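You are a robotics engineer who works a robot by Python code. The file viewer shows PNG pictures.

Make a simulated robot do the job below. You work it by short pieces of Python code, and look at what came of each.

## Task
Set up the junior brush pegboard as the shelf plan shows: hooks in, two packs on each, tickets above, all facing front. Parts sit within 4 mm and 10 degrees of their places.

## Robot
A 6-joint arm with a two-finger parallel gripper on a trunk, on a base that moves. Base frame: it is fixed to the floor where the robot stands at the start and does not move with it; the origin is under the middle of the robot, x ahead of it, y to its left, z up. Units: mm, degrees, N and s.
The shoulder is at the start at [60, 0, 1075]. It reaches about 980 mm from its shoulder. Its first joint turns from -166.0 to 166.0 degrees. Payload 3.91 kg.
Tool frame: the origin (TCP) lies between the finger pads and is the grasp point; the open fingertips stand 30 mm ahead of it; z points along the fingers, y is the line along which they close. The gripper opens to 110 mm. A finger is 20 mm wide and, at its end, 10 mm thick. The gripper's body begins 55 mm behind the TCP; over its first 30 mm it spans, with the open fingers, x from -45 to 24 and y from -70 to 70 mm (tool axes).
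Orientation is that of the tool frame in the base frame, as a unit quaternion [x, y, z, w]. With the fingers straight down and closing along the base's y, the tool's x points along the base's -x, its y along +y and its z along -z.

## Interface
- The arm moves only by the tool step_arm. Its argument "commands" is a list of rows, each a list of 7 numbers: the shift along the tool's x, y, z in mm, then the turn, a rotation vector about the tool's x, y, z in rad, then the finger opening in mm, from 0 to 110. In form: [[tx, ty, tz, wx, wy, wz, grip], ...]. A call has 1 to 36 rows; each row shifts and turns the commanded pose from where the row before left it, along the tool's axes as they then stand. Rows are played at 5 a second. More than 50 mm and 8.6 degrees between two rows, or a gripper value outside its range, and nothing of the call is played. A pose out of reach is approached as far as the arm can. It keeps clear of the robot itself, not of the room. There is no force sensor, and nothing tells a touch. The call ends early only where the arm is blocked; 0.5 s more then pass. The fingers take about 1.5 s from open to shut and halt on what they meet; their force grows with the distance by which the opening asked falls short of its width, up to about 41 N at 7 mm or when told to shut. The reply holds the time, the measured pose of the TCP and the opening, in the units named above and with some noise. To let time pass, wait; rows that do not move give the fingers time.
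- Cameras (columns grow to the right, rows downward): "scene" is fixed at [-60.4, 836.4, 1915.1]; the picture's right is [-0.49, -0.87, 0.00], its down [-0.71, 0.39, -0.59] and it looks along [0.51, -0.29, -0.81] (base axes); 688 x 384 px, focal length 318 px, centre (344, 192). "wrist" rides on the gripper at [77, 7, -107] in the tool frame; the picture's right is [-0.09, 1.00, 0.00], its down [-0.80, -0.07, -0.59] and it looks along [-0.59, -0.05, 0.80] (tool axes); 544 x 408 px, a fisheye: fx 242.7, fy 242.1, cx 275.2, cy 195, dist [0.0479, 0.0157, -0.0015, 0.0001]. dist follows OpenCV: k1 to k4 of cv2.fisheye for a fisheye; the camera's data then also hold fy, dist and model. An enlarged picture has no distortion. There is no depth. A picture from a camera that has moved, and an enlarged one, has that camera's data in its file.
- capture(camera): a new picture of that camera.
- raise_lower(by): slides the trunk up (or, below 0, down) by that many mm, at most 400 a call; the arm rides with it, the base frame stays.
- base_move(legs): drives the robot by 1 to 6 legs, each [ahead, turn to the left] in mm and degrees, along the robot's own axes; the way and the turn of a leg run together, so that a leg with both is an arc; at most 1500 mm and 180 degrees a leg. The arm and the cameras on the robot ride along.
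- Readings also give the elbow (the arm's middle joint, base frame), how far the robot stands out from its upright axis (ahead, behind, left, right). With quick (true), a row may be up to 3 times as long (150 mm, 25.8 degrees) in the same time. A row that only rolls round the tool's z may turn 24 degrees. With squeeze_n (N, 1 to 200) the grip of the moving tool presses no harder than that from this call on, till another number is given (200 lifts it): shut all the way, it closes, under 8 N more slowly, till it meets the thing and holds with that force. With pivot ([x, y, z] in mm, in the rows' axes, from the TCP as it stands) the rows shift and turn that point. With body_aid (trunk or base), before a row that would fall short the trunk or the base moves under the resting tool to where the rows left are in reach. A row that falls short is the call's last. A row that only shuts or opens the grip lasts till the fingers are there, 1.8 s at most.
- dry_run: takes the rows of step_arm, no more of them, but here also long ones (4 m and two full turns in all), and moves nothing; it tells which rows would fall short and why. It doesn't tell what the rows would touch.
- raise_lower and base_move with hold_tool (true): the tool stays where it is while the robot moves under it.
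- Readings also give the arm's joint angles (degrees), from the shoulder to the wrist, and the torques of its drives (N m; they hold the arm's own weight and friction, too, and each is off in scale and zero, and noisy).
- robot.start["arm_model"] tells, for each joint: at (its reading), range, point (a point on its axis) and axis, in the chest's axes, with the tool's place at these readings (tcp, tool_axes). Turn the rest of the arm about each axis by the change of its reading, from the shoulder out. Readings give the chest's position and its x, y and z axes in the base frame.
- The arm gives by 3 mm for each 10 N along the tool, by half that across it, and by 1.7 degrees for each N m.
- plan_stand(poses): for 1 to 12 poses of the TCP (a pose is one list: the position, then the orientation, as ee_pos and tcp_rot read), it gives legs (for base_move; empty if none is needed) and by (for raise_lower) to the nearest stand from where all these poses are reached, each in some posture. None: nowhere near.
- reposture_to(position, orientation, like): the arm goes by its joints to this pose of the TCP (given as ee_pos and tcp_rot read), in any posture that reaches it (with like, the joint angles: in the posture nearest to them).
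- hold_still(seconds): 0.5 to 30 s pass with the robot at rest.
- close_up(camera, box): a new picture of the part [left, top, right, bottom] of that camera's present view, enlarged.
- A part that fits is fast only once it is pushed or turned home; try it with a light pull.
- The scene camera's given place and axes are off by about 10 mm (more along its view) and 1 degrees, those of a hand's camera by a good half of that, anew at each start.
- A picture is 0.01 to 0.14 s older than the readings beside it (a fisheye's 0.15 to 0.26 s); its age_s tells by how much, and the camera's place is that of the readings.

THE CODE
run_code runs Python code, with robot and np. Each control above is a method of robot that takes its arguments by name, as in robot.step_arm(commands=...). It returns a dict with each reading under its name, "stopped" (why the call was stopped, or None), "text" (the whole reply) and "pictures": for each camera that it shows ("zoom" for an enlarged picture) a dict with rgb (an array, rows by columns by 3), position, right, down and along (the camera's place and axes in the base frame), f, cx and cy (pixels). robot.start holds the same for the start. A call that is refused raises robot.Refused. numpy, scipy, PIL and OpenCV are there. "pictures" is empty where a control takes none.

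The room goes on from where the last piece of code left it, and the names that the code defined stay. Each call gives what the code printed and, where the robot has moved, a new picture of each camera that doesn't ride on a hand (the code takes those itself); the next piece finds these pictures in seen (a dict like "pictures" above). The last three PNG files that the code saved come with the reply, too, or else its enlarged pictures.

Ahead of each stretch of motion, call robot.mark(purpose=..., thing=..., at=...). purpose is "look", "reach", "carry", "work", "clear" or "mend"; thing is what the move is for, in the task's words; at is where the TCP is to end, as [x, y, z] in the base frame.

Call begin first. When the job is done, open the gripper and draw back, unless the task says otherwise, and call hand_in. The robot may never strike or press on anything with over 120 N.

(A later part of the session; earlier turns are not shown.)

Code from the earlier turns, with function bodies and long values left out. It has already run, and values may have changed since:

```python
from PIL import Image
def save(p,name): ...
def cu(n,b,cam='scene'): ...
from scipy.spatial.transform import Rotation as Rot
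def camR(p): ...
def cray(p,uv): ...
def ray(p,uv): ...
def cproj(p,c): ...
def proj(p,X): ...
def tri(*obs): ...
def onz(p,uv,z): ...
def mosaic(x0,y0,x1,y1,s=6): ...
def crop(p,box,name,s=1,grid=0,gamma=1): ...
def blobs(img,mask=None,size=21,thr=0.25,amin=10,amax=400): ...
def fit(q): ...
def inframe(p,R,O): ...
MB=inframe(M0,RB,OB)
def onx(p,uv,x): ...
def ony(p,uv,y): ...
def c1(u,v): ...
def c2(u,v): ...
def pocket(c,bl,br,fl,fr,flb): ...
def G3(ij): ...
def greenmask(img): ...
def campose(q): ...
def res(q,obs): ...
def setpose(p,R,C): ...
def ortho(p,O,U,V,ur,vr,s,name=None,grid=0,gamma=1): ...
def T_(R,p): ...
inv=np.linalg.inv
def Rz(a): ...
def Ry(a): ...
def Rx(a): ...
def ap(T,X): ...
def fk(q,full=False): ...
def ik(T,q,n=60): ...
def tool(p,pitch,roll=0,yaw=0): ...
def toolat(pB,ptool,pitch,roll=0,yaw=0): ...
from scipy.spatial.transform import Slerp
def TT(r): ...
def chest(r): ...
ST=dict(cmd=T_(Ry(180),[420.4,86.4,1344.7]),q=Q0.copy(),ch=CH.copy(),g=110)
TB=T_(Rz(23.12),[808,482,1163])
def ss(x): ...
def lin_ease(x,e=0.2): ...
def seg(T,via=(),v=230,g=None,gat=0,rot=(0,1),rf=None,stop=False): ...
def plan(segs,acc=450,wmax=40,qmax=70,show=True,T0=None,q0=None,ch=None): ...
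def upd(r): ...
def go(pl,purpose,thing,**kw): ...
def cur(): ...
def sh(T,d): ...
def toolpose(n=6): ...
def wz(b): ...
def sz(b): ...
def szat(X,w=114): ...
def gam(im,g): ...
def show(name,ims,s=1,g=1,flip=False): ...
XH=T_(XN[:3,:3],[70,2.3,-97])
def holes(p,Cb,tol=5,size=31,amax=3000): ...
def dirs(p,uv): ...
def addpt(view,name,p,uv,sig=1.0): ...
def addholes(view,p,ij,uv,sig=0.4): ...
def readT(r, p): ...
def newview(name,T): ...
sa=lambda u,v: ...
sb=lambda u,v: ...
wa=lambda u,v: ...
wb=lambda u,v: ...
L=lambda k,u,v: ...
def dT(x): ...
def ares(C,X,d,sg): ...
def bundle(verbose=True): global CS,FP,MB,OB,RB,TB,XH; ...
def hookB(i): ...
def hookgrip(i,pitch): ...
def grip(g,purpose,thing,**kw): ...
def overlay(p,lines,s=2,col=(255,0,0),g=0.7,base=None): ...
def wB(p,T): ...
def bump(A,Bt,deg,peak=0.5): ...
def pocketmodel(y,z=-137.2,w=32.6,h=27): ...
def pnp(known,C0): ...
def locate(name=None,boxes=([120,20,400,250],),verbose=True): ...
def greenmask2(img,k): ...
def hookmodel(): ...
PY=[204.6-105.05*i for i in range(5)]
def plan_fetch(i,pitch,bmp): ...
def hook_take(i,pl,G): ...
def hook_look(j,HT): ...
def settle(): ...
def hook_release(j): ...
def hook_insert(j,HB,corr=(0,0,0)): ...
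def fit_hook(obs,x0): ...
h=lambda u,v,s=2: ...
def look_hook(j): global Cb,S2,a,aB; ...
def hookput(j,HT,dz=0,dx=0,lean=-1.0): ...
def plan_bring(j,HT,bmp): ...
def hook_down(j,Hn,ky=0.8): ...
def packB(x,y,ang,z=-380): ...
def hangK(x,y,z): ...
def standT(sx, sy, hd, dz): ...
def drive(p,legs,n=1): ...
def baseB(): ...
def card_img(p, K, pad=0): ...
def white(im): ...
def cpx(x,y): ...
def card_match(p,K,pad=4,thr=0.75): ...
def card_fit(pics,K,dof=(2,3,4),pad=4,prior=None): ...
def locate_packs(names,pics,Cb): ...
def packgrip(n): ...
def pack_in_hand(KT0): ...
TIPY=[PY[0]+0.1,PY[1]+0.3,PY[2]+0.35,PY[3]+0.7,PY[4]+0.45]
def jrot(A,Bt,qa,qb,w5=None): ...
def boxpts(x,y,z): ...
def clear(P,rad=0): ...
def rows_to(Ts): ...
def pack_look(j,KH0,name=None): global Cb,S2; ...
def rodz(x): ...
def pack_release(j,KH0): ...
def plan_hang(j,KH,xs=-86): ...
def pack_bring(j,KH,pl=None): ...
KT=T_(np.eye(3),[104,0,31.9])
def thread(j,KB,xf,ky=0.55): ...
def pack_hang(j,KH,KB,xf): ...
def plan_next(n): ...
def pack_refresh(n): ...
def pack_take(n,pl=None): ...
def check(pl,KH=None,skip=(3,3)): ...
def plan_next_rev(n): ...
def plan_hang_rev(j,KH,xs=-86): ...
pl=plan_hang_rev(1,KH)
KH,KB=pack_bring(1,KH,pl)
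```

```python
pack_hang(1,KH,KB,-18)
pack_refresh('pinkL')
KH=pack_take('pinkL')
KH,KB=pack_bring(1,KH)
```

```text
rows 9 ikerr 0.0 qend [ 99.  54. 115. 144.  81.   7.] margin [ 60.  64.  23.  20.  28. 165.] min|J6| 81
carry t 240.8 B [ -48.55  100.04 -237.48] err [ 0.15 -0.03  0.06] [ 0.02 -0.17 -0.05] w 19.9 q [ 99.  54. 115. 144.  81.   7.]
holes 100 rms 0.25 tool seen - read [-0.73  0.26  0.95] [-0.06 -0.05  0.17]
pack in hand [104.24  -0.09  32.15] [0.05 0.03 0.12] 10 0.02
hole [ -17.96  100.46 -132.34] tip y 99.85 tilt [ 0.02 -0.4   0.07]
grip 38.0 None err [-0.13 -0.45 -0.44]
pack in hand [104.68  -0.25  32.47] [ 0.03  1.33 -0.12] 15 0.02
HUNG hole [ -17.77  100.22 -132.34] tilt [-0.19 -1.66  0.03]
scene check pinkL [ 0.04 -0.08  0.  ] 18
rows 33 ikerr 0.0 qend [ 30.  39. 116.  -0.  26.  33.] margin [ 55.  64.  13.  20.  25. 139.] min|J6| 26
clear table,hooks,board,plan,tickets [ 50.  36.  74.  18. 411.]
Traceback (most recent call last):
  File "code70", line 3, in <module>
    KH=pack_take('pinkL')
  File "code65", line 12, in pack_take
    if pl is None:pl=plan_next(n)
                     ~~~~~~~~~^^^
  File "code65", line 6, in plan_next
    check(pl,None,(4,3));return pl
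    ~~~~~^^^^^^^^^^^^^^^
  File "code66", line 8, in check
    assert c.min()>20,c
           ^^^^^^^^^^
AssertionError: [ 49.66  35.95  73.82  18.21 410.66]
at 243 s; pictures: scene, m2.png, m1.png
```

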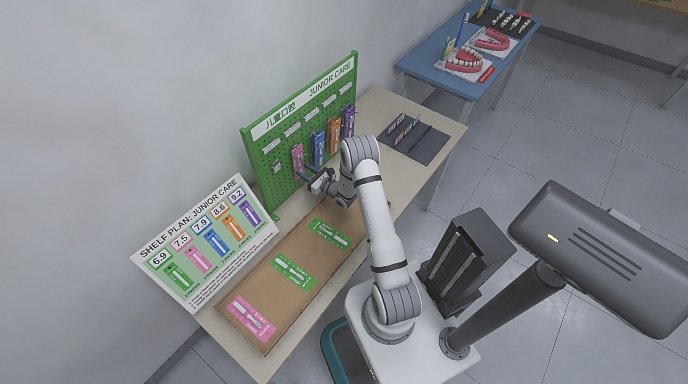

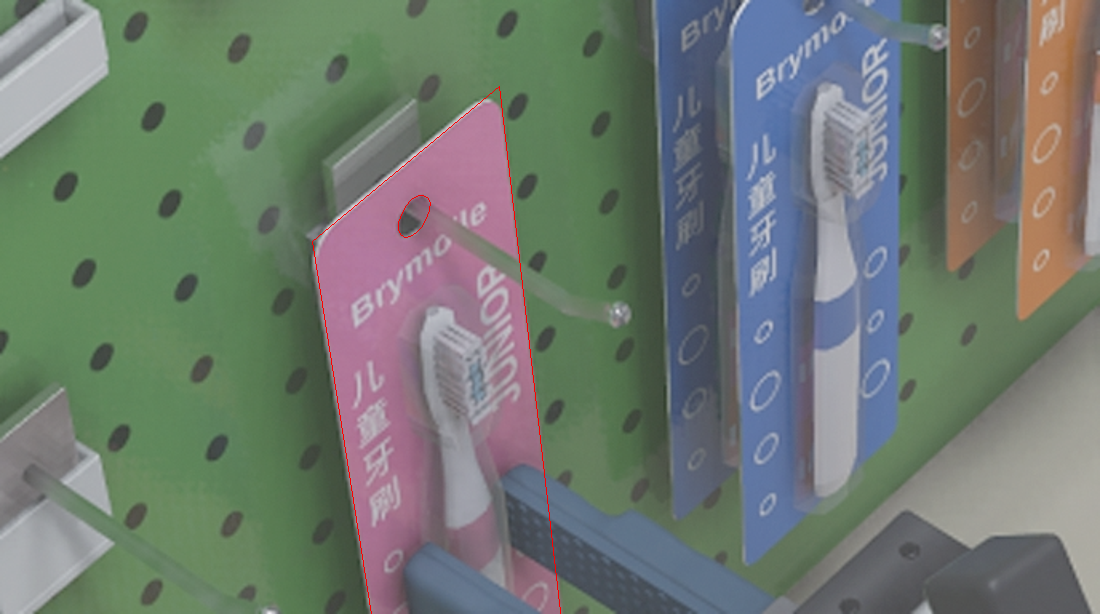

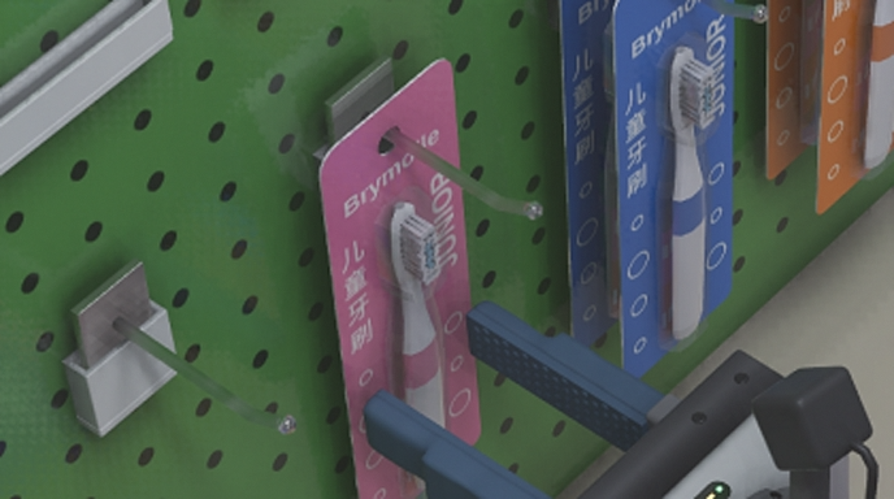

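```python
print('plan top corner',ony(MB,(353,1034),320),'bottom',onz(MB,(597,1388),-383))
def plan_next(n,mx=-285):
    A=cur();G=packgrip(n);out=A.copy();out[0,3]=min(A[0,3]-45,-112);P_=sh(G,[0,0,26])
    rf,qa,qb=jrot(out,P_,ST['q'],[ST['q'][0],40,100,0,35,0]);po=out[:3,3];pg=P_[:3,3]
    pl=plan([seg(out,v=150),seg(P_,via=[po+[-110,0,0],[mx,0.4*po[1]+0.6*pg[1],-170],pg+[0,0,130]],rf=rf,rot=(0.04,0.88))])
    check(pl,None,(4,3));return pl
def plan_hang(j,KH,xs=-86,mx=-285):
    A=cur();up=sh(A,[0,0,30]);E=hangK(xs,TIPY[j],-126.0)@inv(KH)
    rf,qa,qb=jrot(up,E,ST['q'],[100,55,115,145,85,5])
    pe=E[:3,3];pu=up[:3,3]
    pl=plan([seg(up,v=120),seg(E,via=[pu+[0,0,130],[mx,0.35*pu[1]+0.65*pe[1],-190],pe+[-100,0,0]],rf=rf,rot=(0.06,0.92))])
    check(pl,KH);return pl
KH=pack_take('pinkL')
KH,KB=pack_bring(1,KH)
```

```text
plan top corner [  61.88  320.   -119.87] bottom [ -86.39  320.1  -383.  ]
rows 33 ikerr 0.0 qend [ 30.  39. 116.  -0.  26.  33.] margin [ 53.  64.  13.  20.  24. 139.] min|J6| 26
clear table,hooks,board,plan,tickets [ 49.  39.  90.  32. 408.]
reach t 250.0 B [-225.66  623.08 -322.58] err [-0.53 -1.19  0.52] [-0.16 -0.2   0.29] w 38.0 q [ 30.  38. 116.  -1.  26.  33.]
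pack check [-0.79  1.42  1.43] 0.21 15
rows 3 ikerr 0.0 qend [ 30.  42. 115.   0.  23.  33.] margin [134.  76.  31. 164.  89. 139.] min|J6| 23
reach t 251.0 B [-226.82  623.68 -348.88] err [-1.69 -0.59  0.22] [-0.16 -0.2   0.18] w 38.0 q [ 30.  42. 116.  -1.  22.  33.]
grip 20.2 None err [-1.58 -0.32  0.02]
pack in hand [103.15   0.14  30.51] [-0.32  0.2   0.22] 10 0.01
rows 32 ikerr 0.0 qend [105.  50. 124. 138.  86.   4.] margin [ 53.  68.   8.  26.  23. 139.] min|J6| 23
clear table,hooks,board,plan,tickets [ 42.  54.  93.  29. 432.]
carry t 259.0 B [-116.     98.03 -227.98] err [ 0.87 -1.38  1.06] [0.02 0.01 0.12] w 20.2 q [105.  50. 124. 137.  86.   4.]
holes 135 rms 0.25 tool seen - read [-1.13 -0.77  1.02] [-0.05  0.09  0.21]
pack in hand [103.17   0.12  30.6 ] [-0.25  0.19  0.22] 10 0.01
hole [ -86.88   99.15 -125.21] tip y 99.85 tilt [-0.06  0.1   0.27]
at 260 s; pictures: scene, m3.png, m2.png
```

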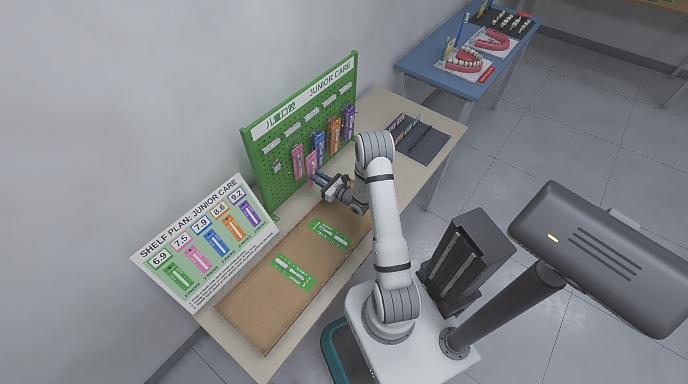

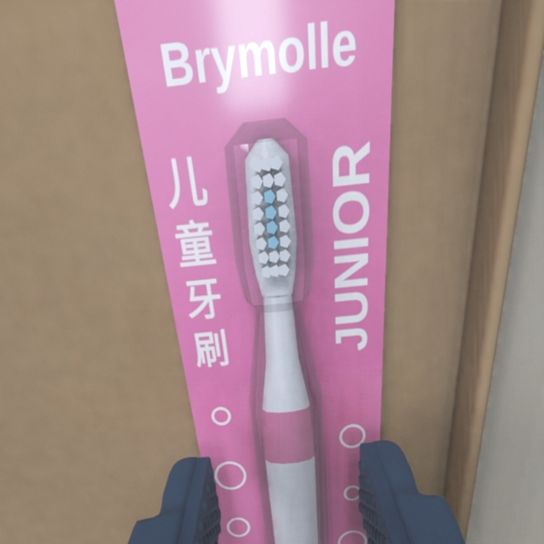

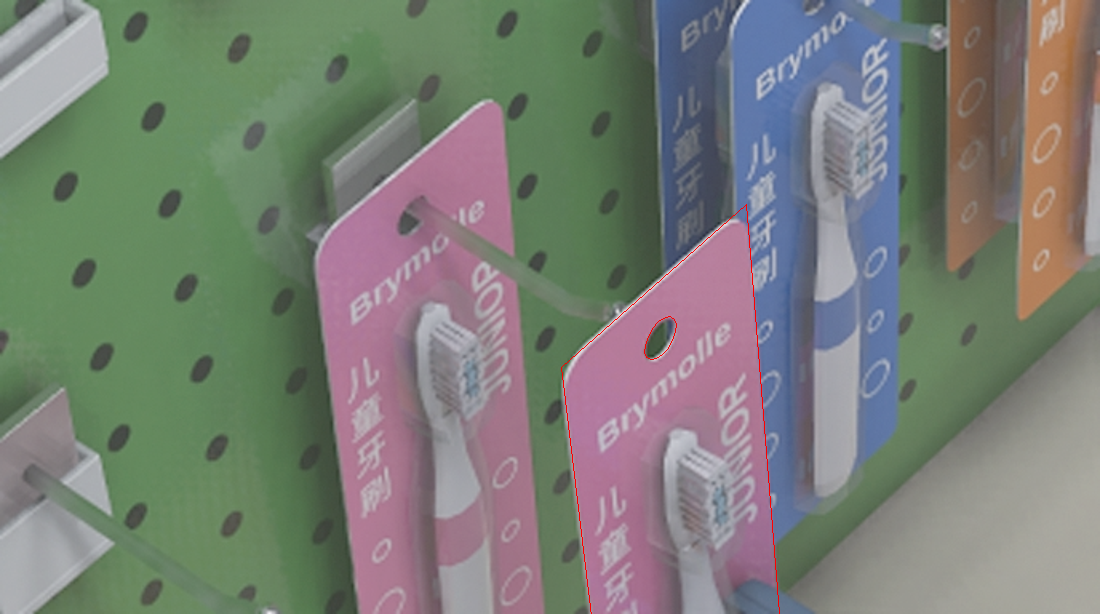

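```python
pack_hang(1,KH,KB,-42)
pack_refresh('greenR')
def yawbump(A,Bt,deg):
    sl=Slerp([0,1],Rot.from_matrix([A[:3,:3],Bt[:3,:3]]))
    return lambda x: Rz(deg*np.sin(np.pi*np.clip(x,0,1))**2)@sl(float(np.clip(x,0,1))).as_matrix()
def plan_next_rev(n,yb=0):
    A=cur();G=packgrip(n);out=A.copy();out[0,3]=min(A[0,3]-45,-112);P_=sh(G,[0,0,26]);po=out[:3,3];pg=P_[:3,3]
    pl=plan([seg(out,v=150),seg(P_,via=[po+[-100,0,0],pg+[0,0,100]],rf=yawbump(out,P_,yb),rot=(0.02,0.9))])
    check(pl,None,(4,3));return pl
def plan_hang_rev(j,KH,xs=-86,yb=0,T0=None,q0=None):
    A=cur() if T0 is None else T0;up=sh(A,[0,0,30]);E=hangK(xs,TIPY[j],-126.0)@inv(KH);pe=E[:3,3];pu=up[:3,3]
    pl=plan([seg(up,v=120),seg(E,via=[pu+[10,0,100],pe+[-80,0,5]],rf=yawbump(up,E,yb),rot=(0.08,0.92))],T0=T0,q0=q0)
    check(pl,KH);return pl
for yb in(0,12,20):
    pl=plan_next_rev('greenR',yb);p2=plan_hang_rev(0,KT,yb=yb,T0=packgrip('greenR'),q0=pl['Qs'][-1])
```

```text
rows 6 ikerr 0.0 qend [101.  53. 118. 141.  82.   6.] margin [ 59.  65.  23.  23.  29. 166.] min|J6| 82
carry t 261.3 B [ -71.37   98.14 -236.58] err [ 0.62 -1.66  0.19] [ 0.08 -0.09  0.21] w 20.2 q [101.  52. 118. 141.  82.   6.]
holes 143 rms 0.24 tool seen - read [-0.84 -1.38  0.82] [-0.05  0.1   0.24]
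pack in hand [103.17   0.12  30.46] [-0.21  0.28  0.22] 10 0.01
hole [ -41.83   98.94 -133.13] tip y 99.85 tilt [-0.06  0.02  0.35]
grip 38.0 None err [ 0.54 -1.84 -0.01]
pack in hand [103.11  -0.04  30.93] [-0.15  3.63  0.97] 17 0.04
HUNG hole [ -41.57   98.83 -133.41] tilt [ 0.73 -3.35  0.44]
scene check greenR [ 0.05 -0.02  0.  ] 18
rows 21 ikerr 0.0 qend [ 88.  32. 132.  -0.  16. 152.] margin [56. 65.  9. 23. 28. 20.] min|J6| 12
clear table,hooks,board,plan,tickets [ 60.  49. 116. 129. 408.]
rows 21 ikerr 0.0 qend [ 91.  49. 134. 151.  93.  -2.] margin [67. 69.  1. 13. 20. 20.] min|J6| 10
clear table,hooks,board,plan,tickets [ 39.  34. 101.  75. 506.]
rows 21 ikerr 0.0 qend [ 88.  32. 132.  -0.  16. 152.] margin [54. 65. 11. 23. 28. 20.] min|J6| 14
clear table,hooks,board,plan,tickets [ 59.  48. 115. 128. 406.]
rows 21 ikerr 0.0 qend [ 91.  49. 134. 151.  93.  -2.] margin [63. 69.  4. 13. 20. 20.] min|J6| 11
clear table,hooks,board,plan,tickets [ 38.  30.  97.  61. 500.]
rows 21 ikerr 0.0 qend [ 88.  32. 132.  -0.  16. 152.] margin [52. 65. 12. 23. 28. 20.] min|J6| 15
clear table,hooks,board,plan,tickets [ 59.  48. 115. 127. 405.]
rows 21 ikerr 0.0 qend [ 91.  49. 134. 151.  93.  -2.] margin [61. 69.  5. 13. 20. 20.] min|J6| 12
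clear table,hooks,board,plan,tickets [ 39.  29.  96.  58. 491.]
at 264 s; pictures: scene, m2.png, m1.png
```

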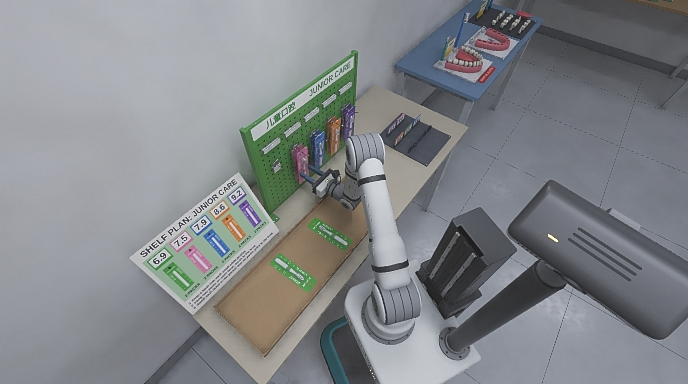

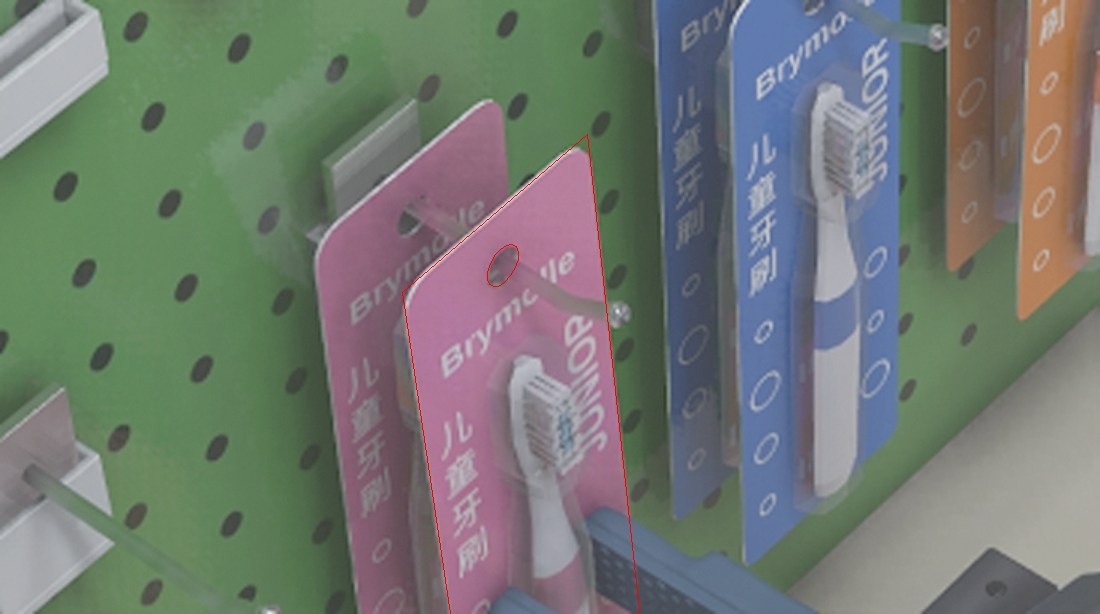

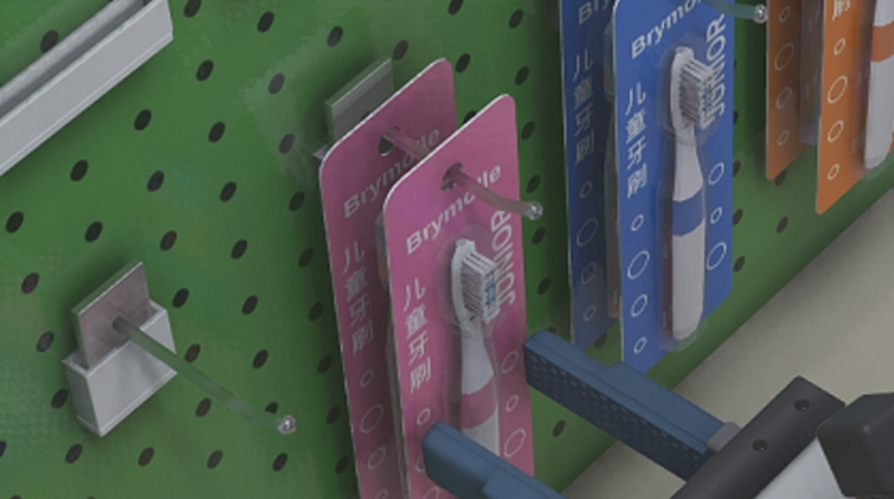

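```python
def plan_hang_rev(j,KH,xs=-86,yb=0,T0=None,q0=None):
    A=cur() if T0 is None else T0;up=sh(A,[0,0,30]);E=hangK(xs,TIPY[j],-126.0)@inv(KH);pe=E[:3,3];pu=up[:3,3]
    pl=plan([seg(up,v=120),seg(E,via=[pu+[10,0,100],pe+[-80,0,5]],rf=yawbump(up,E,yb),rot=(0.16,0.93))],T0=T0,q0=q0)
    check(pl,KH);return pl
pl=plan_next_rev('greenR',20);p2=plan_hang_rev(0,KT,yb=30,T0=packgrip('greenR'),q0=pl['Qs'][-1])
Ts=pl['Ts'][1::2]+p2['Ts'][3:]
t=robot.dry_run(commands=rows_to(Ts))['text'];print(t);assert t.startswith('every')
KH=pack_take('greenR',pl)
KH,KB=pack_bring(0,KH,plan_hang_rev(0,KH,yb=30))
```

```text
rows 21 ikerr 0.0 qend [ 88.  32. 132.  -0.  16. 152.] margin [52. 65. 12. 23. 28. 20.] min|J6| 15
clear table,hooks,board,plan,tickets [ 59.  48. 115. 127. 405.]
rows 22 ikerr 0.0 qend [ 91.  49. 134. 151.  93.  -2.] margin [60. 69.  6. 13. 20. 19.] min|J6| 12
clear table,hooks,board,plan,tickets [ 42.  22.  89.  52. 468.]
every row is in reach
reach t 268.5 B [-278.09  202.21 -324.18] err [-0.07 -0.7  -1.08] [-0.11  0.02  0.01] w 38.0 q [ 88.  32. 132.  -0.  16. 153.]
pack check [-0.18 -1.44  0.37] -0.05 15
rows 3 ikerr 0.0 qend [ 88.  36. 131.  -0.  12. 152.] margin [ 76.  82.  15. 164.  99.  20.] min|J6| 12
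reach t 269.5 B [-277.11  200.93 -348.78] err [ 0.91 -1.98  0.32] [-0.11  0.02  0.01] w 38.0 q [ 88.  36. 131.  -0.  12. 153.]
grip 19.9 None err [ 1.02 -2.24 -0.08]
pack in hand [103.77  -0.73  31.81] [ 0.02 -0.04 -0.23] 10 0.03
rows 22 ikerr 0.0 qend [ 91.  49. 134. 151.  93.  -1.] margin [60. 69.  6. 13. 20. 19.] min|J6| 12
clear table,hooks,board,plan,tickets [ 42.  22.  89.  52. 467.]
carry t 275.5 B [-117.45  203.98 -227.48] err [ 0.29 -0.42  2.31] [-0.01 -0.09 -0.04] w 19.9 q [ 92.  49. 134. 151.  93.  -2.]
holes 55 rms 0.24 tool seen - read [-1.07 -1.37  1.4 ] [-0.11 -0.01  0.04]
pack in hand [103.76  -0.21  32.01] [ 0.11 -0.09  0.06] 12 0.02
hole [ -86.89  202.88 -124.8 ] tip y 204.7 tilt [0.18 0.03 0.13]
at 276 s; pictures: scene, m3.png, m2.png
```

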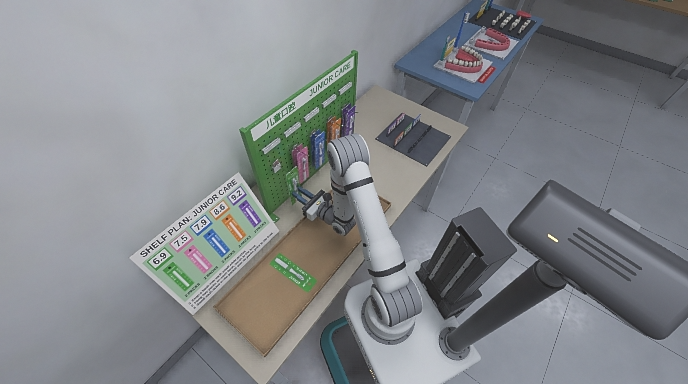

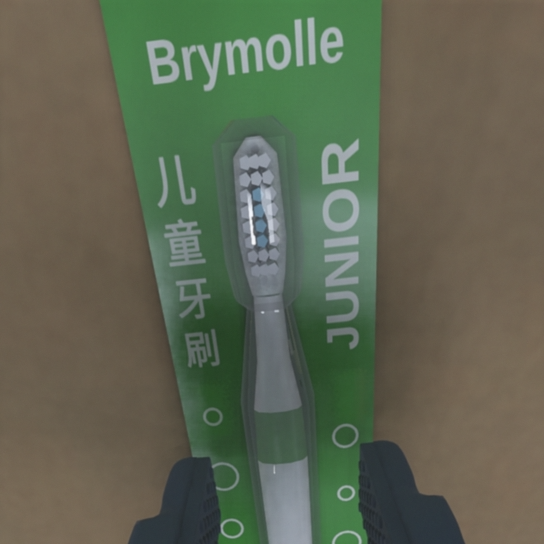

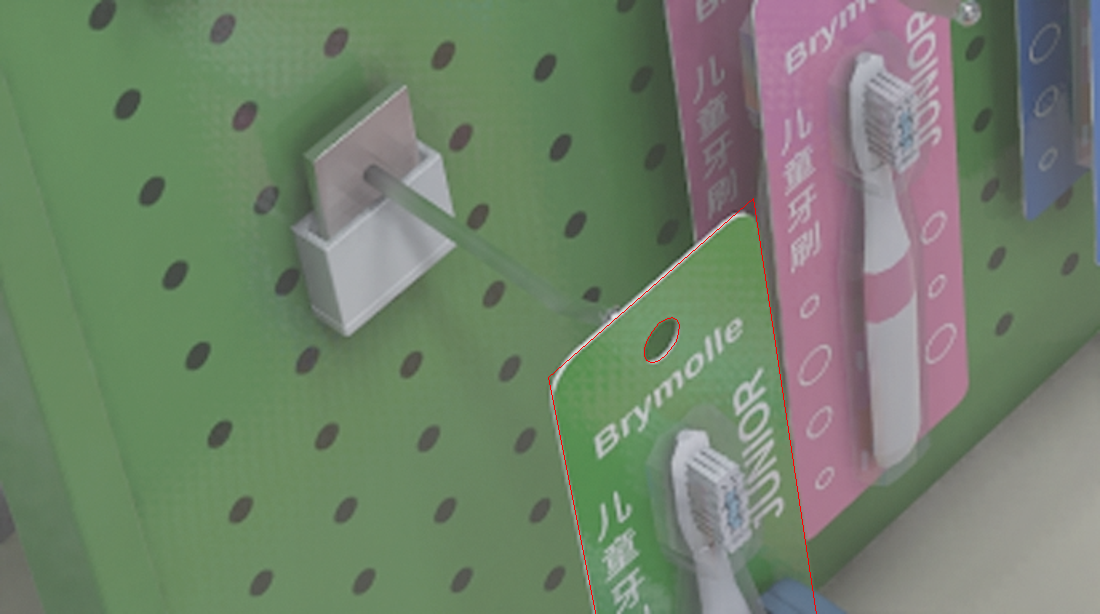

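```python
def pack_hang(j,KH,KB,xf,ky=0.7):
    thread(j,KB,xf,ky)
    K2,KB2=pack_look(j,KH);D=inv(KH)@K2
    assert np.linalg.norm(D[:3,3])<1.5 and abs(KB2[0,3]-xf)<2.5,(D,KB2)
    pack_release(j,K2)
    show('m1',[szat([-40,PY[j],-170],70)],1.3)
pack_hang(0,KH,KB,-18)
pack_refresh('greenL')
def plan_next(n,mx=-285,ox=-110):
    A=cur();G=packgrip(n);out=A.copy();out[0,3]=min(A[0,3]-45,-112);P_=sh(G,[0,0,26])
    rf,qa,qb=jrot(out,P_,ST['q'],[ST['q'][0],40,100,0,35,0]);po=out[:3,3];pg=P_[:3,3]
    pl=plan([seg(out,v=150),seg(P_,via=[po+[ox,0,0],[mx,0.4*po[1]+0.6*pg[1],-190],pg+[0,0,110]],rf=rf,rot=(0.02,0.88))])
    check(pl,None,(4,3));return pl
def plan_hang(j,KH,xs=-86,mx=-285,ox=-100,T0=None,q0=None):
    A=cur() if T0 is None else T0;up=sh(A,[0,0,30]);E=hangK(xs,TIPY[j],-126.0)@inv(KH)
    rf,qa,qb=jrot(up,E,ST['q'] if q0 is None else q0,[95,50,130,150,90,0])
    pe=E[:3,3];pu=up[:3,3]
    pl=plan([seg(up,v=120),seg(E,via=[pu+[0,0,120],[mx,0.35*pu[1]+0.65*pe[1],-200],pe+[ox,0,0]],rf=rf,rot=(0.1,0.93))],T0=T0,q0=q0)
    check(pl,KH);return pl
for mx,ox in[(-240,-100),(-230,-85),(-255,-85)]:
    try:
        pl=plan_next('greenL',mx,ox);p2=plan_hang(0,KT,mx=mx,ox=ox,T0=packgrip('greenL'),q0=pl['Qs'][-1])
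    except AssertionError as e:print(e)
```

```text
rows 9 ikerr 0.0 qend [ 86.  52. 124. 156.  86.   2.] margin [ 73.  66.  13.   8.  22. 170.] min|J6| 86
carry t 278.2 B [ -48.76  203.51 -235.98] err [ 0.09 -2.15  0.82] [-0.07  0.01  0.05] w 19.9 q [ 87.  51. 124. 156.  86.   2.]
holes 41 rms 0.29 tool seen - read [-0.36 -1.57  1.04] [-0.09  0.19  0.1 ]
pack in hand [103.76  -0.2   31.97] [ 0.08 -0.07  0.06] 12 0.02
hole [ -16.96  203.93 -132.28] tip y 204.7 tilt [0.21 0.22 0.16]
grip 38.2 None err [-0.   -2.12  0.62]
pack in hand [103.89  -0.29  32.18] [0.02 1.81 0.37] 17 0.02
HUNG hole [ -16.89  203.9  -132.34] tilt [ 0.51 -1.63  0.12]
scene check greenL [ 0.03 -0.03  0.  ] 18
rows 31 ikerr 0.0 qend [ 56.  33. 129.   0.  18.   5.] margin [ 59.  66.  10.   8.  20. 153.] min|J6| 18
clear table,hooks,board,plan,tickets [ 54.  31.  83.  28. 417.]
rows 30 ikerr 0.0 qend [ 91.  49. 134. 151.  93.  -2.] margin [ 58.  69.   7.  13.  19. 155.] min|J6| 14
clear table,hooks,board,plan,tickets [ 44.  36.  85.  27. 424.]
rows 31 ikerr 0.0 qend [ 56.  33. 129.   0.  18.   5.] margin [ 60.  66.  10.   8.  20. 153.] min|J6| 18
clear table,hooks,board,plan,tickets [ 55.  29.  77.  24. 422.]
rows 30 ikerr 0.0 qend [ 91.  49. 134. 151.  93.  -2.] margin [ 59.  69.   7.  13.  19. 154.] min|J6| 14
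clear table,hooks,board,plan,tickets [ 44.  32.  81.  23. 429.]
rows 31 ikerr 0.0 qend [ 56.  33. 129.   0.  18.   5.] margin [ 60.  66.  10.   8.  20. 154.] min|J6| 18
clear table,hooks,board,plan,tickets [ 55.  31.  86.  31. 419.]
rows 30 ikerr 0.0 qend [ 91.  49. 134. 151.  93.  -2.] margin [ 58.  69.   7.  13.  19. 155.] min|J6| 14
clear table,hooks,board,plan,tickets [ 44.  39.  88.  29. 426.]
at 281 s; pictures: scene, m2.png, m1.png
```

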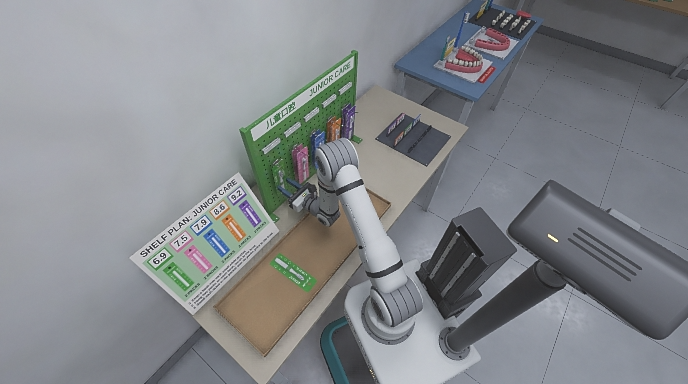

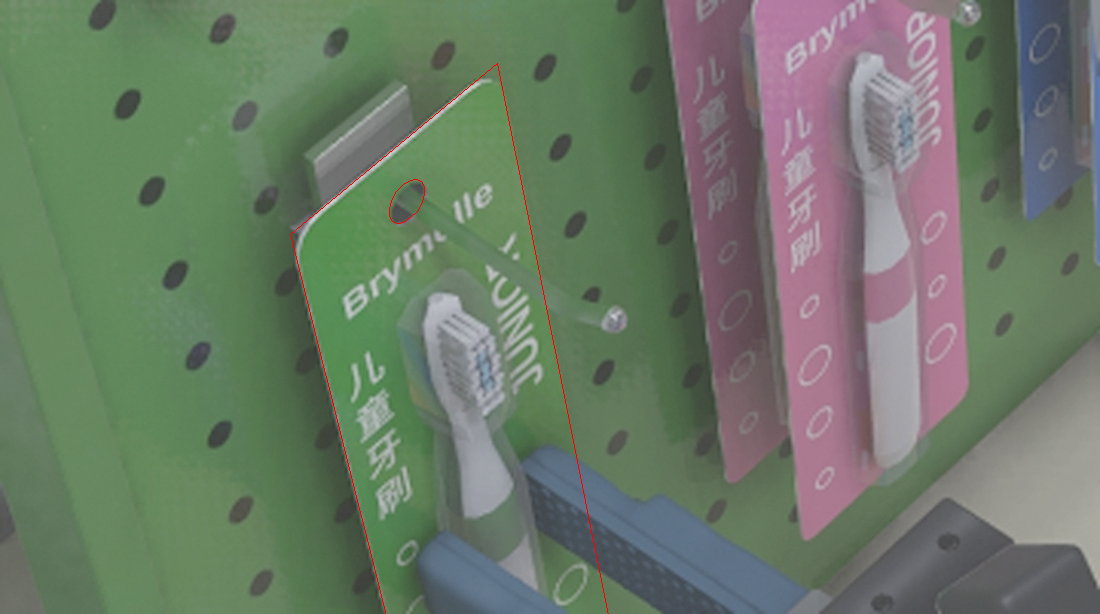

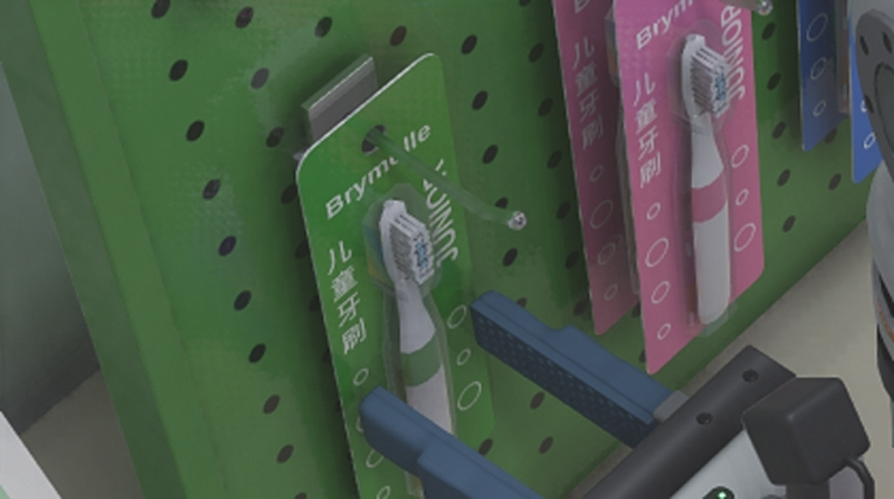

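```python
KH=pack_take('greenL',plan_next('greenL',-260,-95))
KH,KB=pack_bring(0,KH,plan_hang(0,KH,mx=-260,ox=-95))
```

```text
rows 31 ikerr 0.0 qend [ 56.  33. 129.   0.  18.   5.] margin [ 59.  66.  10.   8.  20. 154.] min|J6| 18
clear table,hooks,board,plan,tickets [ 54.  32.  89.  33. 416.]
reach t 287.7 B [-225.37  414.03 -323.68] err [ 0.01 -0.83 -0.58] [-0.02 -0.11  0.01] w 38.2 q [ 56.  34. 129.   0.  18.   5.]
pack check [0.57 0.63 0.24] -0.11 15
rows 3 ikerr 0.0 qend [ 56.  37. 128.   0.  14.   5.] margin [108.  81.  18. 164.  97. 167.] min|J6| 14
reach t 288.6 B [-223.88  413.95 -349.68] err [ 1.49 -0.91 -0.58] [-0.02 -0.11 -0.1 ] w 38.2 q [ 56.  37. 128.   0.  14.   5.]
grip 20.1 None err [ 1.24 -1.24 -0.08]
pack in hand [104.5    0.22  30.78] [-0.1   0.02  0.28] 10 0.01
rows 30 ikerr 0.0 qend [ 91.  49. 134. 151.  93.  -2.] margin [ 58.  69.   7.  13.  19. 155.] min|J6| 14
clear table,hooks,board,plan,tickets [ 45.  42.  91.  32. 423.]
carry t 296.2 B [-114.96  203.69 -230.28] err [ 1.86 -0.65  0.2 ] [ 0.03 -0.05 -0.16] w 20.1 q [ 91.  49. 134. 152.  93.  -2.]
holes 60 rms 0.25 tool seen - read [-0.    0.07  0.04] [-0.04  0.04 -0.13]
pack in hand [104.55   0.17  30.83] [-0.03  0.06  0.26] 12 0.01
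hole [ -85.88  204.67 -126.13] tip y 204.7 tilt [-0.06  0.   -0.05]
at 297 s; pictures: scene, m3.png, m2.png
```

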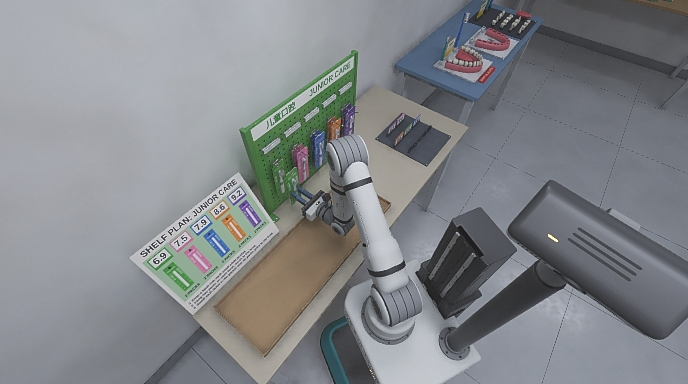

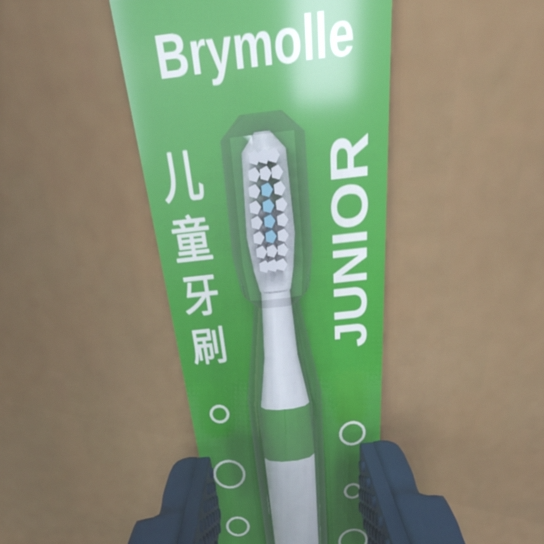

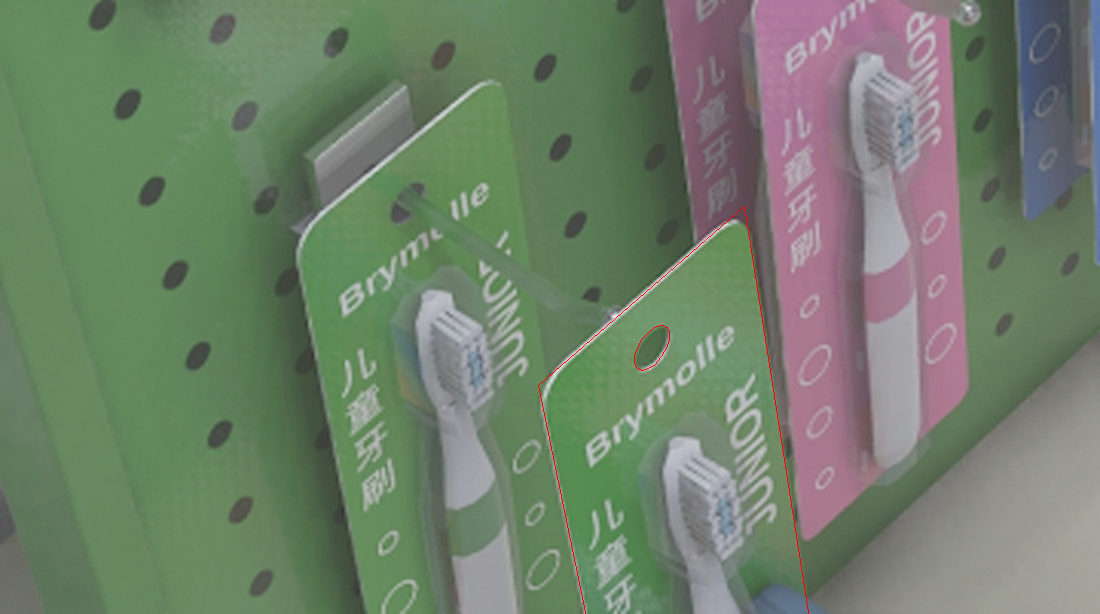

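```python
pack_hang(0,KH,KB,-41.5)
TK={'orange':(-201.5,-409.3,3),'green':(-201.55,-495.3,0),'blue':(-201.6,-581.0,2),'purple':(-131.6,-452.3,4),'pink':(-131.6,-538.2,1)}
def tickB(n): return T_(np.eye(3),[TK[n][0],TK[n][1],-327.5])    # origin: top of the front face, centre
CORNER=np.array([-9.7,0,30.])
def tickgrip(Tk,pitch=45,pen=3.0,down=14): return toolat(ap(Tk,[3+pen,0,-down]),CORNER,pitch)
def tickmodel():
    f=np.array([[0,35,0],[0,-35,0],[0,-35,-51],[0,35,-51],[0,35,0]]);return [f,f+[3,0,0]]
p=szat([-170,-495,-350],60)
overlay(p,[ap(tickB(n),l) for n in TK for l in tickmodel()],2).save('m3.png')
bp=baseB();print(bp,(inv(TB)@ST['ch'])[:3,3])
legs=[[-210,28],[-210,-28]];dr=drive(bp,legs,3);print(dr)
ch3=TB@T_(Rz(dr[-1,2]),[dr[-1,0],dr[-1,1],0]);ch3[2,3]=1075
for n in TK:
    G=tickgrip(tickB(n));qa,e=ik(inv(ch3)@TB@G,[115,55,90,100,38,-135]);HTk=inv(G)@tickB(n)
    qb,e2=ik(inv(ch3)@TB@T_(Ry(-3),[-8.7,PY[TK[n][2]],28])@inv(HTk),[60,30,70,0,40,0]);print(n,qa.round(0),round(e,1),qb.round(0),round(e2,1))
```

```text
rows 6 ikerr 0.0 qend [ 88.  51. 127. 155.  88.   0.] margin [ 73.  67.  13.   9.  22. 170.] min|J6| 88
carry t 298.3 B [ -69.94  203.96 -235.48] err [ 2.5  -0.4   1.79] [-0.05 -0.04 -0.24] w 20.1 q [ 88.  51. 127. 155.  88.   0.]
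holes 74 rms 0.26 tool seen - read [ 0.38 -0.86  1.05] [-0.05  0.05 -0.14]
pack in hand [104.55   0.15  30.78] [-0.03  0.09  0.25] 12 0.01
hole [ -41.16  203.78 -131.91] tip y 204.7 tilt [-0.08 -0.02 -0.07]
grip 38.3 None err [ 2.46 -0.49  1.89]
pack in hand [103.21   0.03  30.84] [0.02 3.19 1.18] 17 0.02
HUNG hole [ -41.37  203.59 -133.32] tilt [ 0.87 -3.09  0.11]
[-656.58  314.71   62.89] [-651.22  315.06  -90.58]
[[-683.27  250.08   72.23]
 [-699.12  181.98   81.56]
 [-703.72  112.21   90.89]
 [-708.32   42.43   81.56]
 [-724.18  -25.67   72.23]
 [-750.87  -90.3    62.89]]
orange [ 109.   50.  106.  107.   32. -147.] 0.0 [ 71.  22.  89.  16.  21. -20.] 0.0
green [ 115.   55.   93.   88.   34. -130.] 0.0 [ 39.  29.  79. -35.  32.  47.] 0.0
blue [ 120.   62.   75.   72.   39. -114.] 0.0 [60. 22. 90. -7. 20.  9.] 0.0
purple [ 107.   56.   89.   92.   30. -127.] 0.0 [ 81.  26.  84.  31.  27. -40.] 0.0
pink [ 113.   63.   73.   73.   34. -110.] 0.0 [ 49.  24.  87. -26.  24.  34.] 0.0
at 301 s; pictures: scene, m2.png, m1.png, m3.png
```

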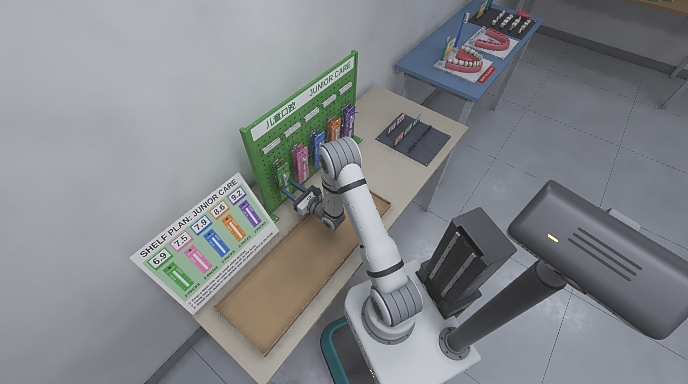

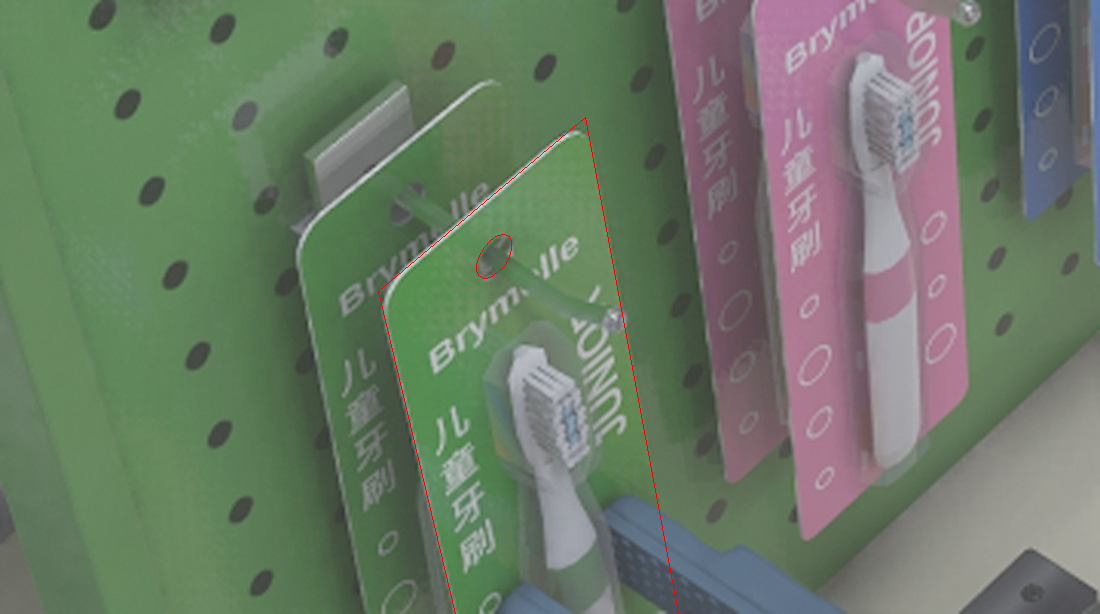

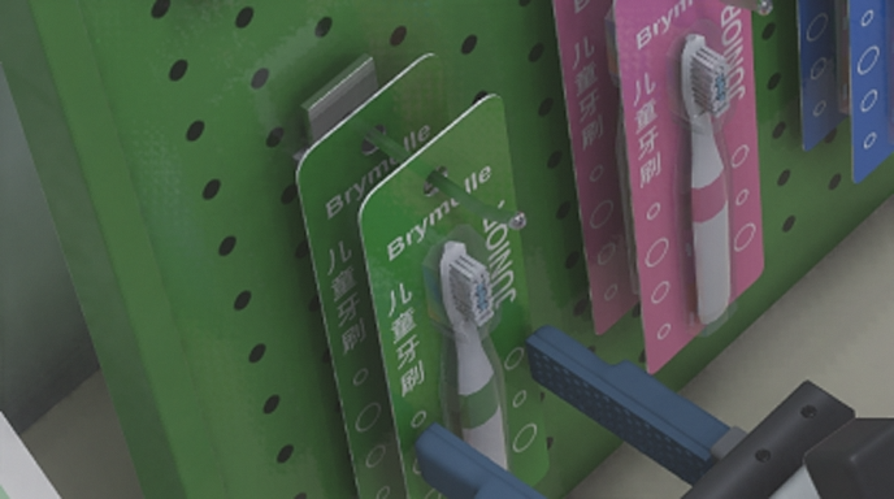

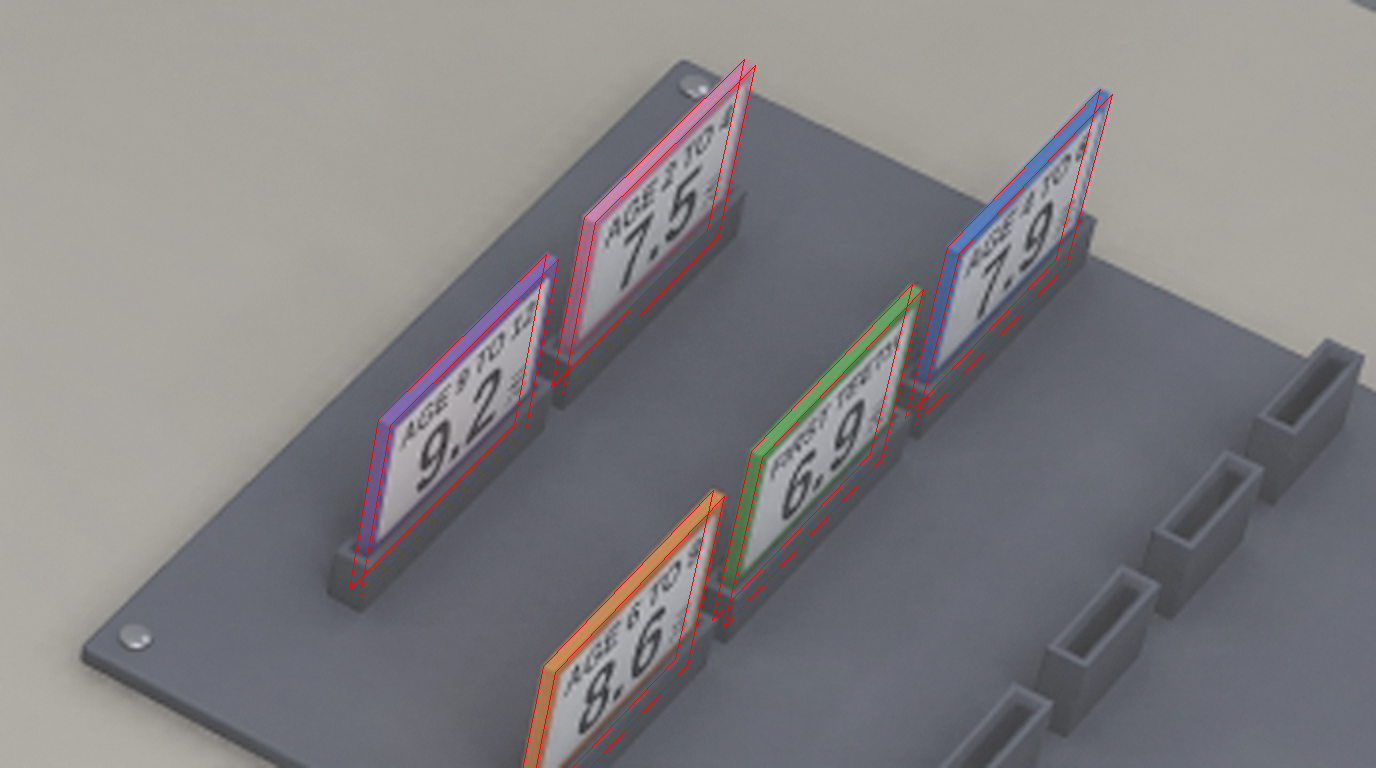

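```python
ch_now=TB@T_(Rz(bp[2]),[bp[0],bp[1],0]);ch_now[2,3]=1075
Efin=tool([-380,-410,-200],55);E=inv(TB)@ch_now@inv(ch3)@TB@Efin;print(E[:3,3])
A=cur();out=sh(A,[-45,0,0]);rf,qa,qb=jrot(out,E,ST['q'],[112,40,110,100,30,-140]);print(qa,qb)
pl=plan([seg(out,v=150),seg(E,via=[out[:3,3]+[-90,0,0],E[:3,3]+[10,80,0]],rf=rf,rot=(0.08,1),g=78,gat=0.4)]);check(pl,None,(4,0))
t=robot.dry_run(commands=pl['rows'])['text'];print(t);assert t.startswith('every')
go(pl,'clear','pack')
robot.mark(purpose='reach',thing='ticket',at=[float(round(x,1)) for x in (TB@Efin)[:3,3]])
r=robot.base_move(legs=legs);upd(r);print(r['text']);print(baseB())
settle();ST['cmd']=readT(ST['r'],ST['W']);print(cur())
Image.fromarray(ST['W']['rgb']).resize((1088,816),Image.LANCZOS).save('w.png')
```

```text
[-285.71   -5.   -200.  ]
[ 91.35  50.56 133.66 151.23  93.68  -2.32] [ 122.17   24.55  122.47   67.85   32.22 -118.5 ]
rows 28 ikerr 0.0 qend [ 122.   25.  122.   68.   32. -119.] margin [42. 67.  8.  9. 19. 53.] min|J6| 32
clear table,hooks,board,plan,tickets [ 56.  58. 125.  96. 335.]
every row is in reach
clear t 307.1 B [-284.7    -6.99 -199.68] err [ 1.01 -1.99  0.32] [0.03 0.09 0.17] w 77.9 q [ 122.   25.  122.   67.   32. -118.]
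t: 311.2
ee_pos: [633.4, -49.8, 966.8]
tcp_rot: [-0.189, 0.934, 0.059, 0.297]
gripper_width: 77.9
joint angles: [122.4, 24.5, 0.0, 122.4, 67.8, 32.5, -118.8]
joint torques: [-0.16, -17.67, 0.61, -4.54, 0.37, 0.24, -0.04]
elbow: [336.8, 46.9, 1422.2]
trunk travel left (down, up): [-500.0, 110.0]
robot x, y, heading: [172.8, 109.8, 85.4]
stands out: [260.0, 260.0, 266.0, 517.0]
chest position: [171.1, 107.1, 1074.5]
chest axes: [[0.0801, 0.9968, -0.0001], [-0.9968, 0.0801, 0.0001], [0.0001, 0.0, 1.0]]
[-728.07  -93.71   62.59]
[[  -0.82    0.      0.58 -363.24]
 [  -0.      1.     -0.   -417.97]
 [  -0.58   -0.     -0.82 -198.38]
 [   0.      0.      0.      1.  ]]
at 312 s; pictures: scene, w.png
```

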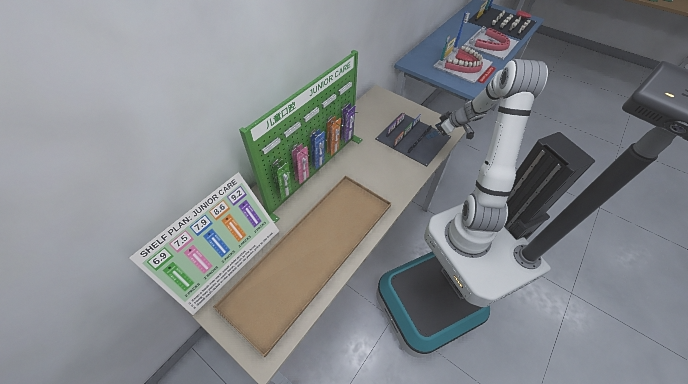

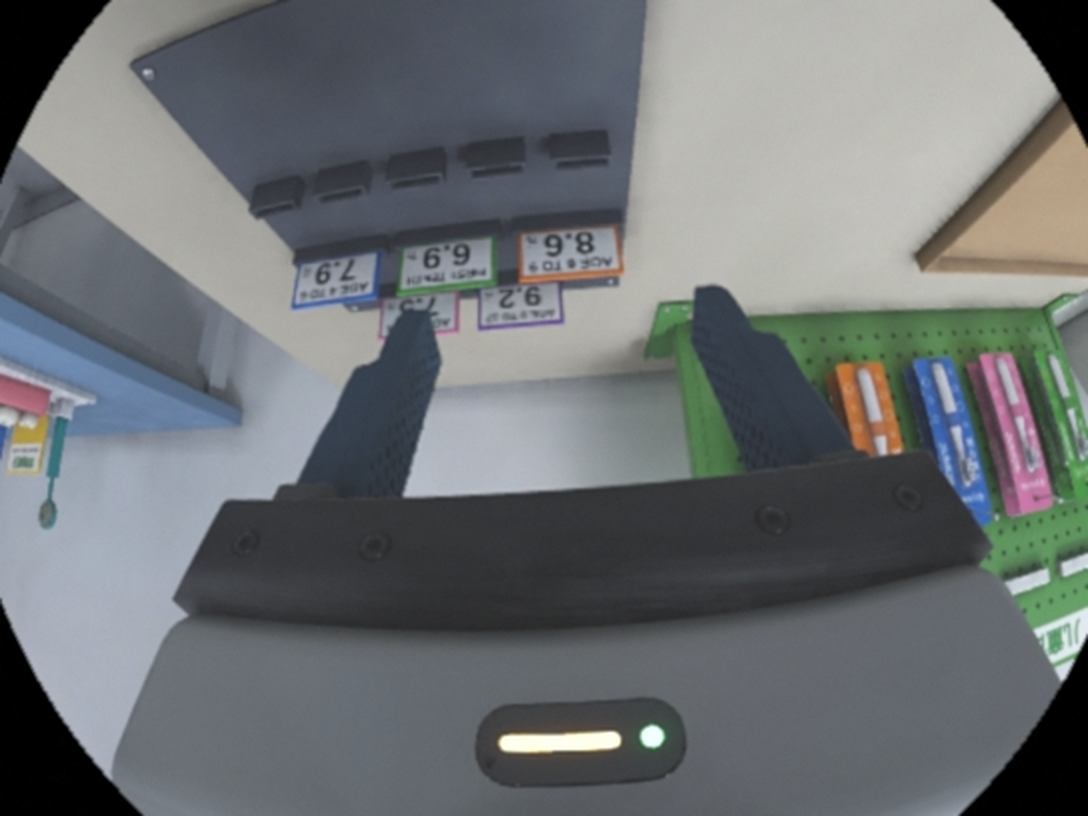

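```python
G=tickgrip(tickB('orange'));P_=sh(G,[-18,0,9])
pl=plan([seg(P_,via=[P_[:3,3]+[-50,0,40]],rot=(0,0.85))])
go(pl,'reach','ticket');settle()
def tick_pic(): return setpose(wz([195,70,365,240]),XH[:3,:3],XH[:3,3])
pt=tick_pic();Kt=inv(cur())@tickB('orange')
ortho(pt,Kt[:3,3],-Kt[:3,1],-Kt[:3,2],(-55,55),(-10,60),12,'m1',5)
show('m2',[pt],1.5)
```

```text
rows 7 ikerr 0.0 qend [ 112.   46.  112.  108.   34. -151.] margin [42. 72. 25. 56. 80. 21.] min|J6| 31
reach t 313.5 B [-242.68 -409.87 -319.38] err [-1.1  -0.57 -1.24] [0.06 0.08 0.32] w 77.9 q [ 112.   46.  113.  108.   35. -151.]
at 314 s; pictures: scene, m1.png, m2.png
```

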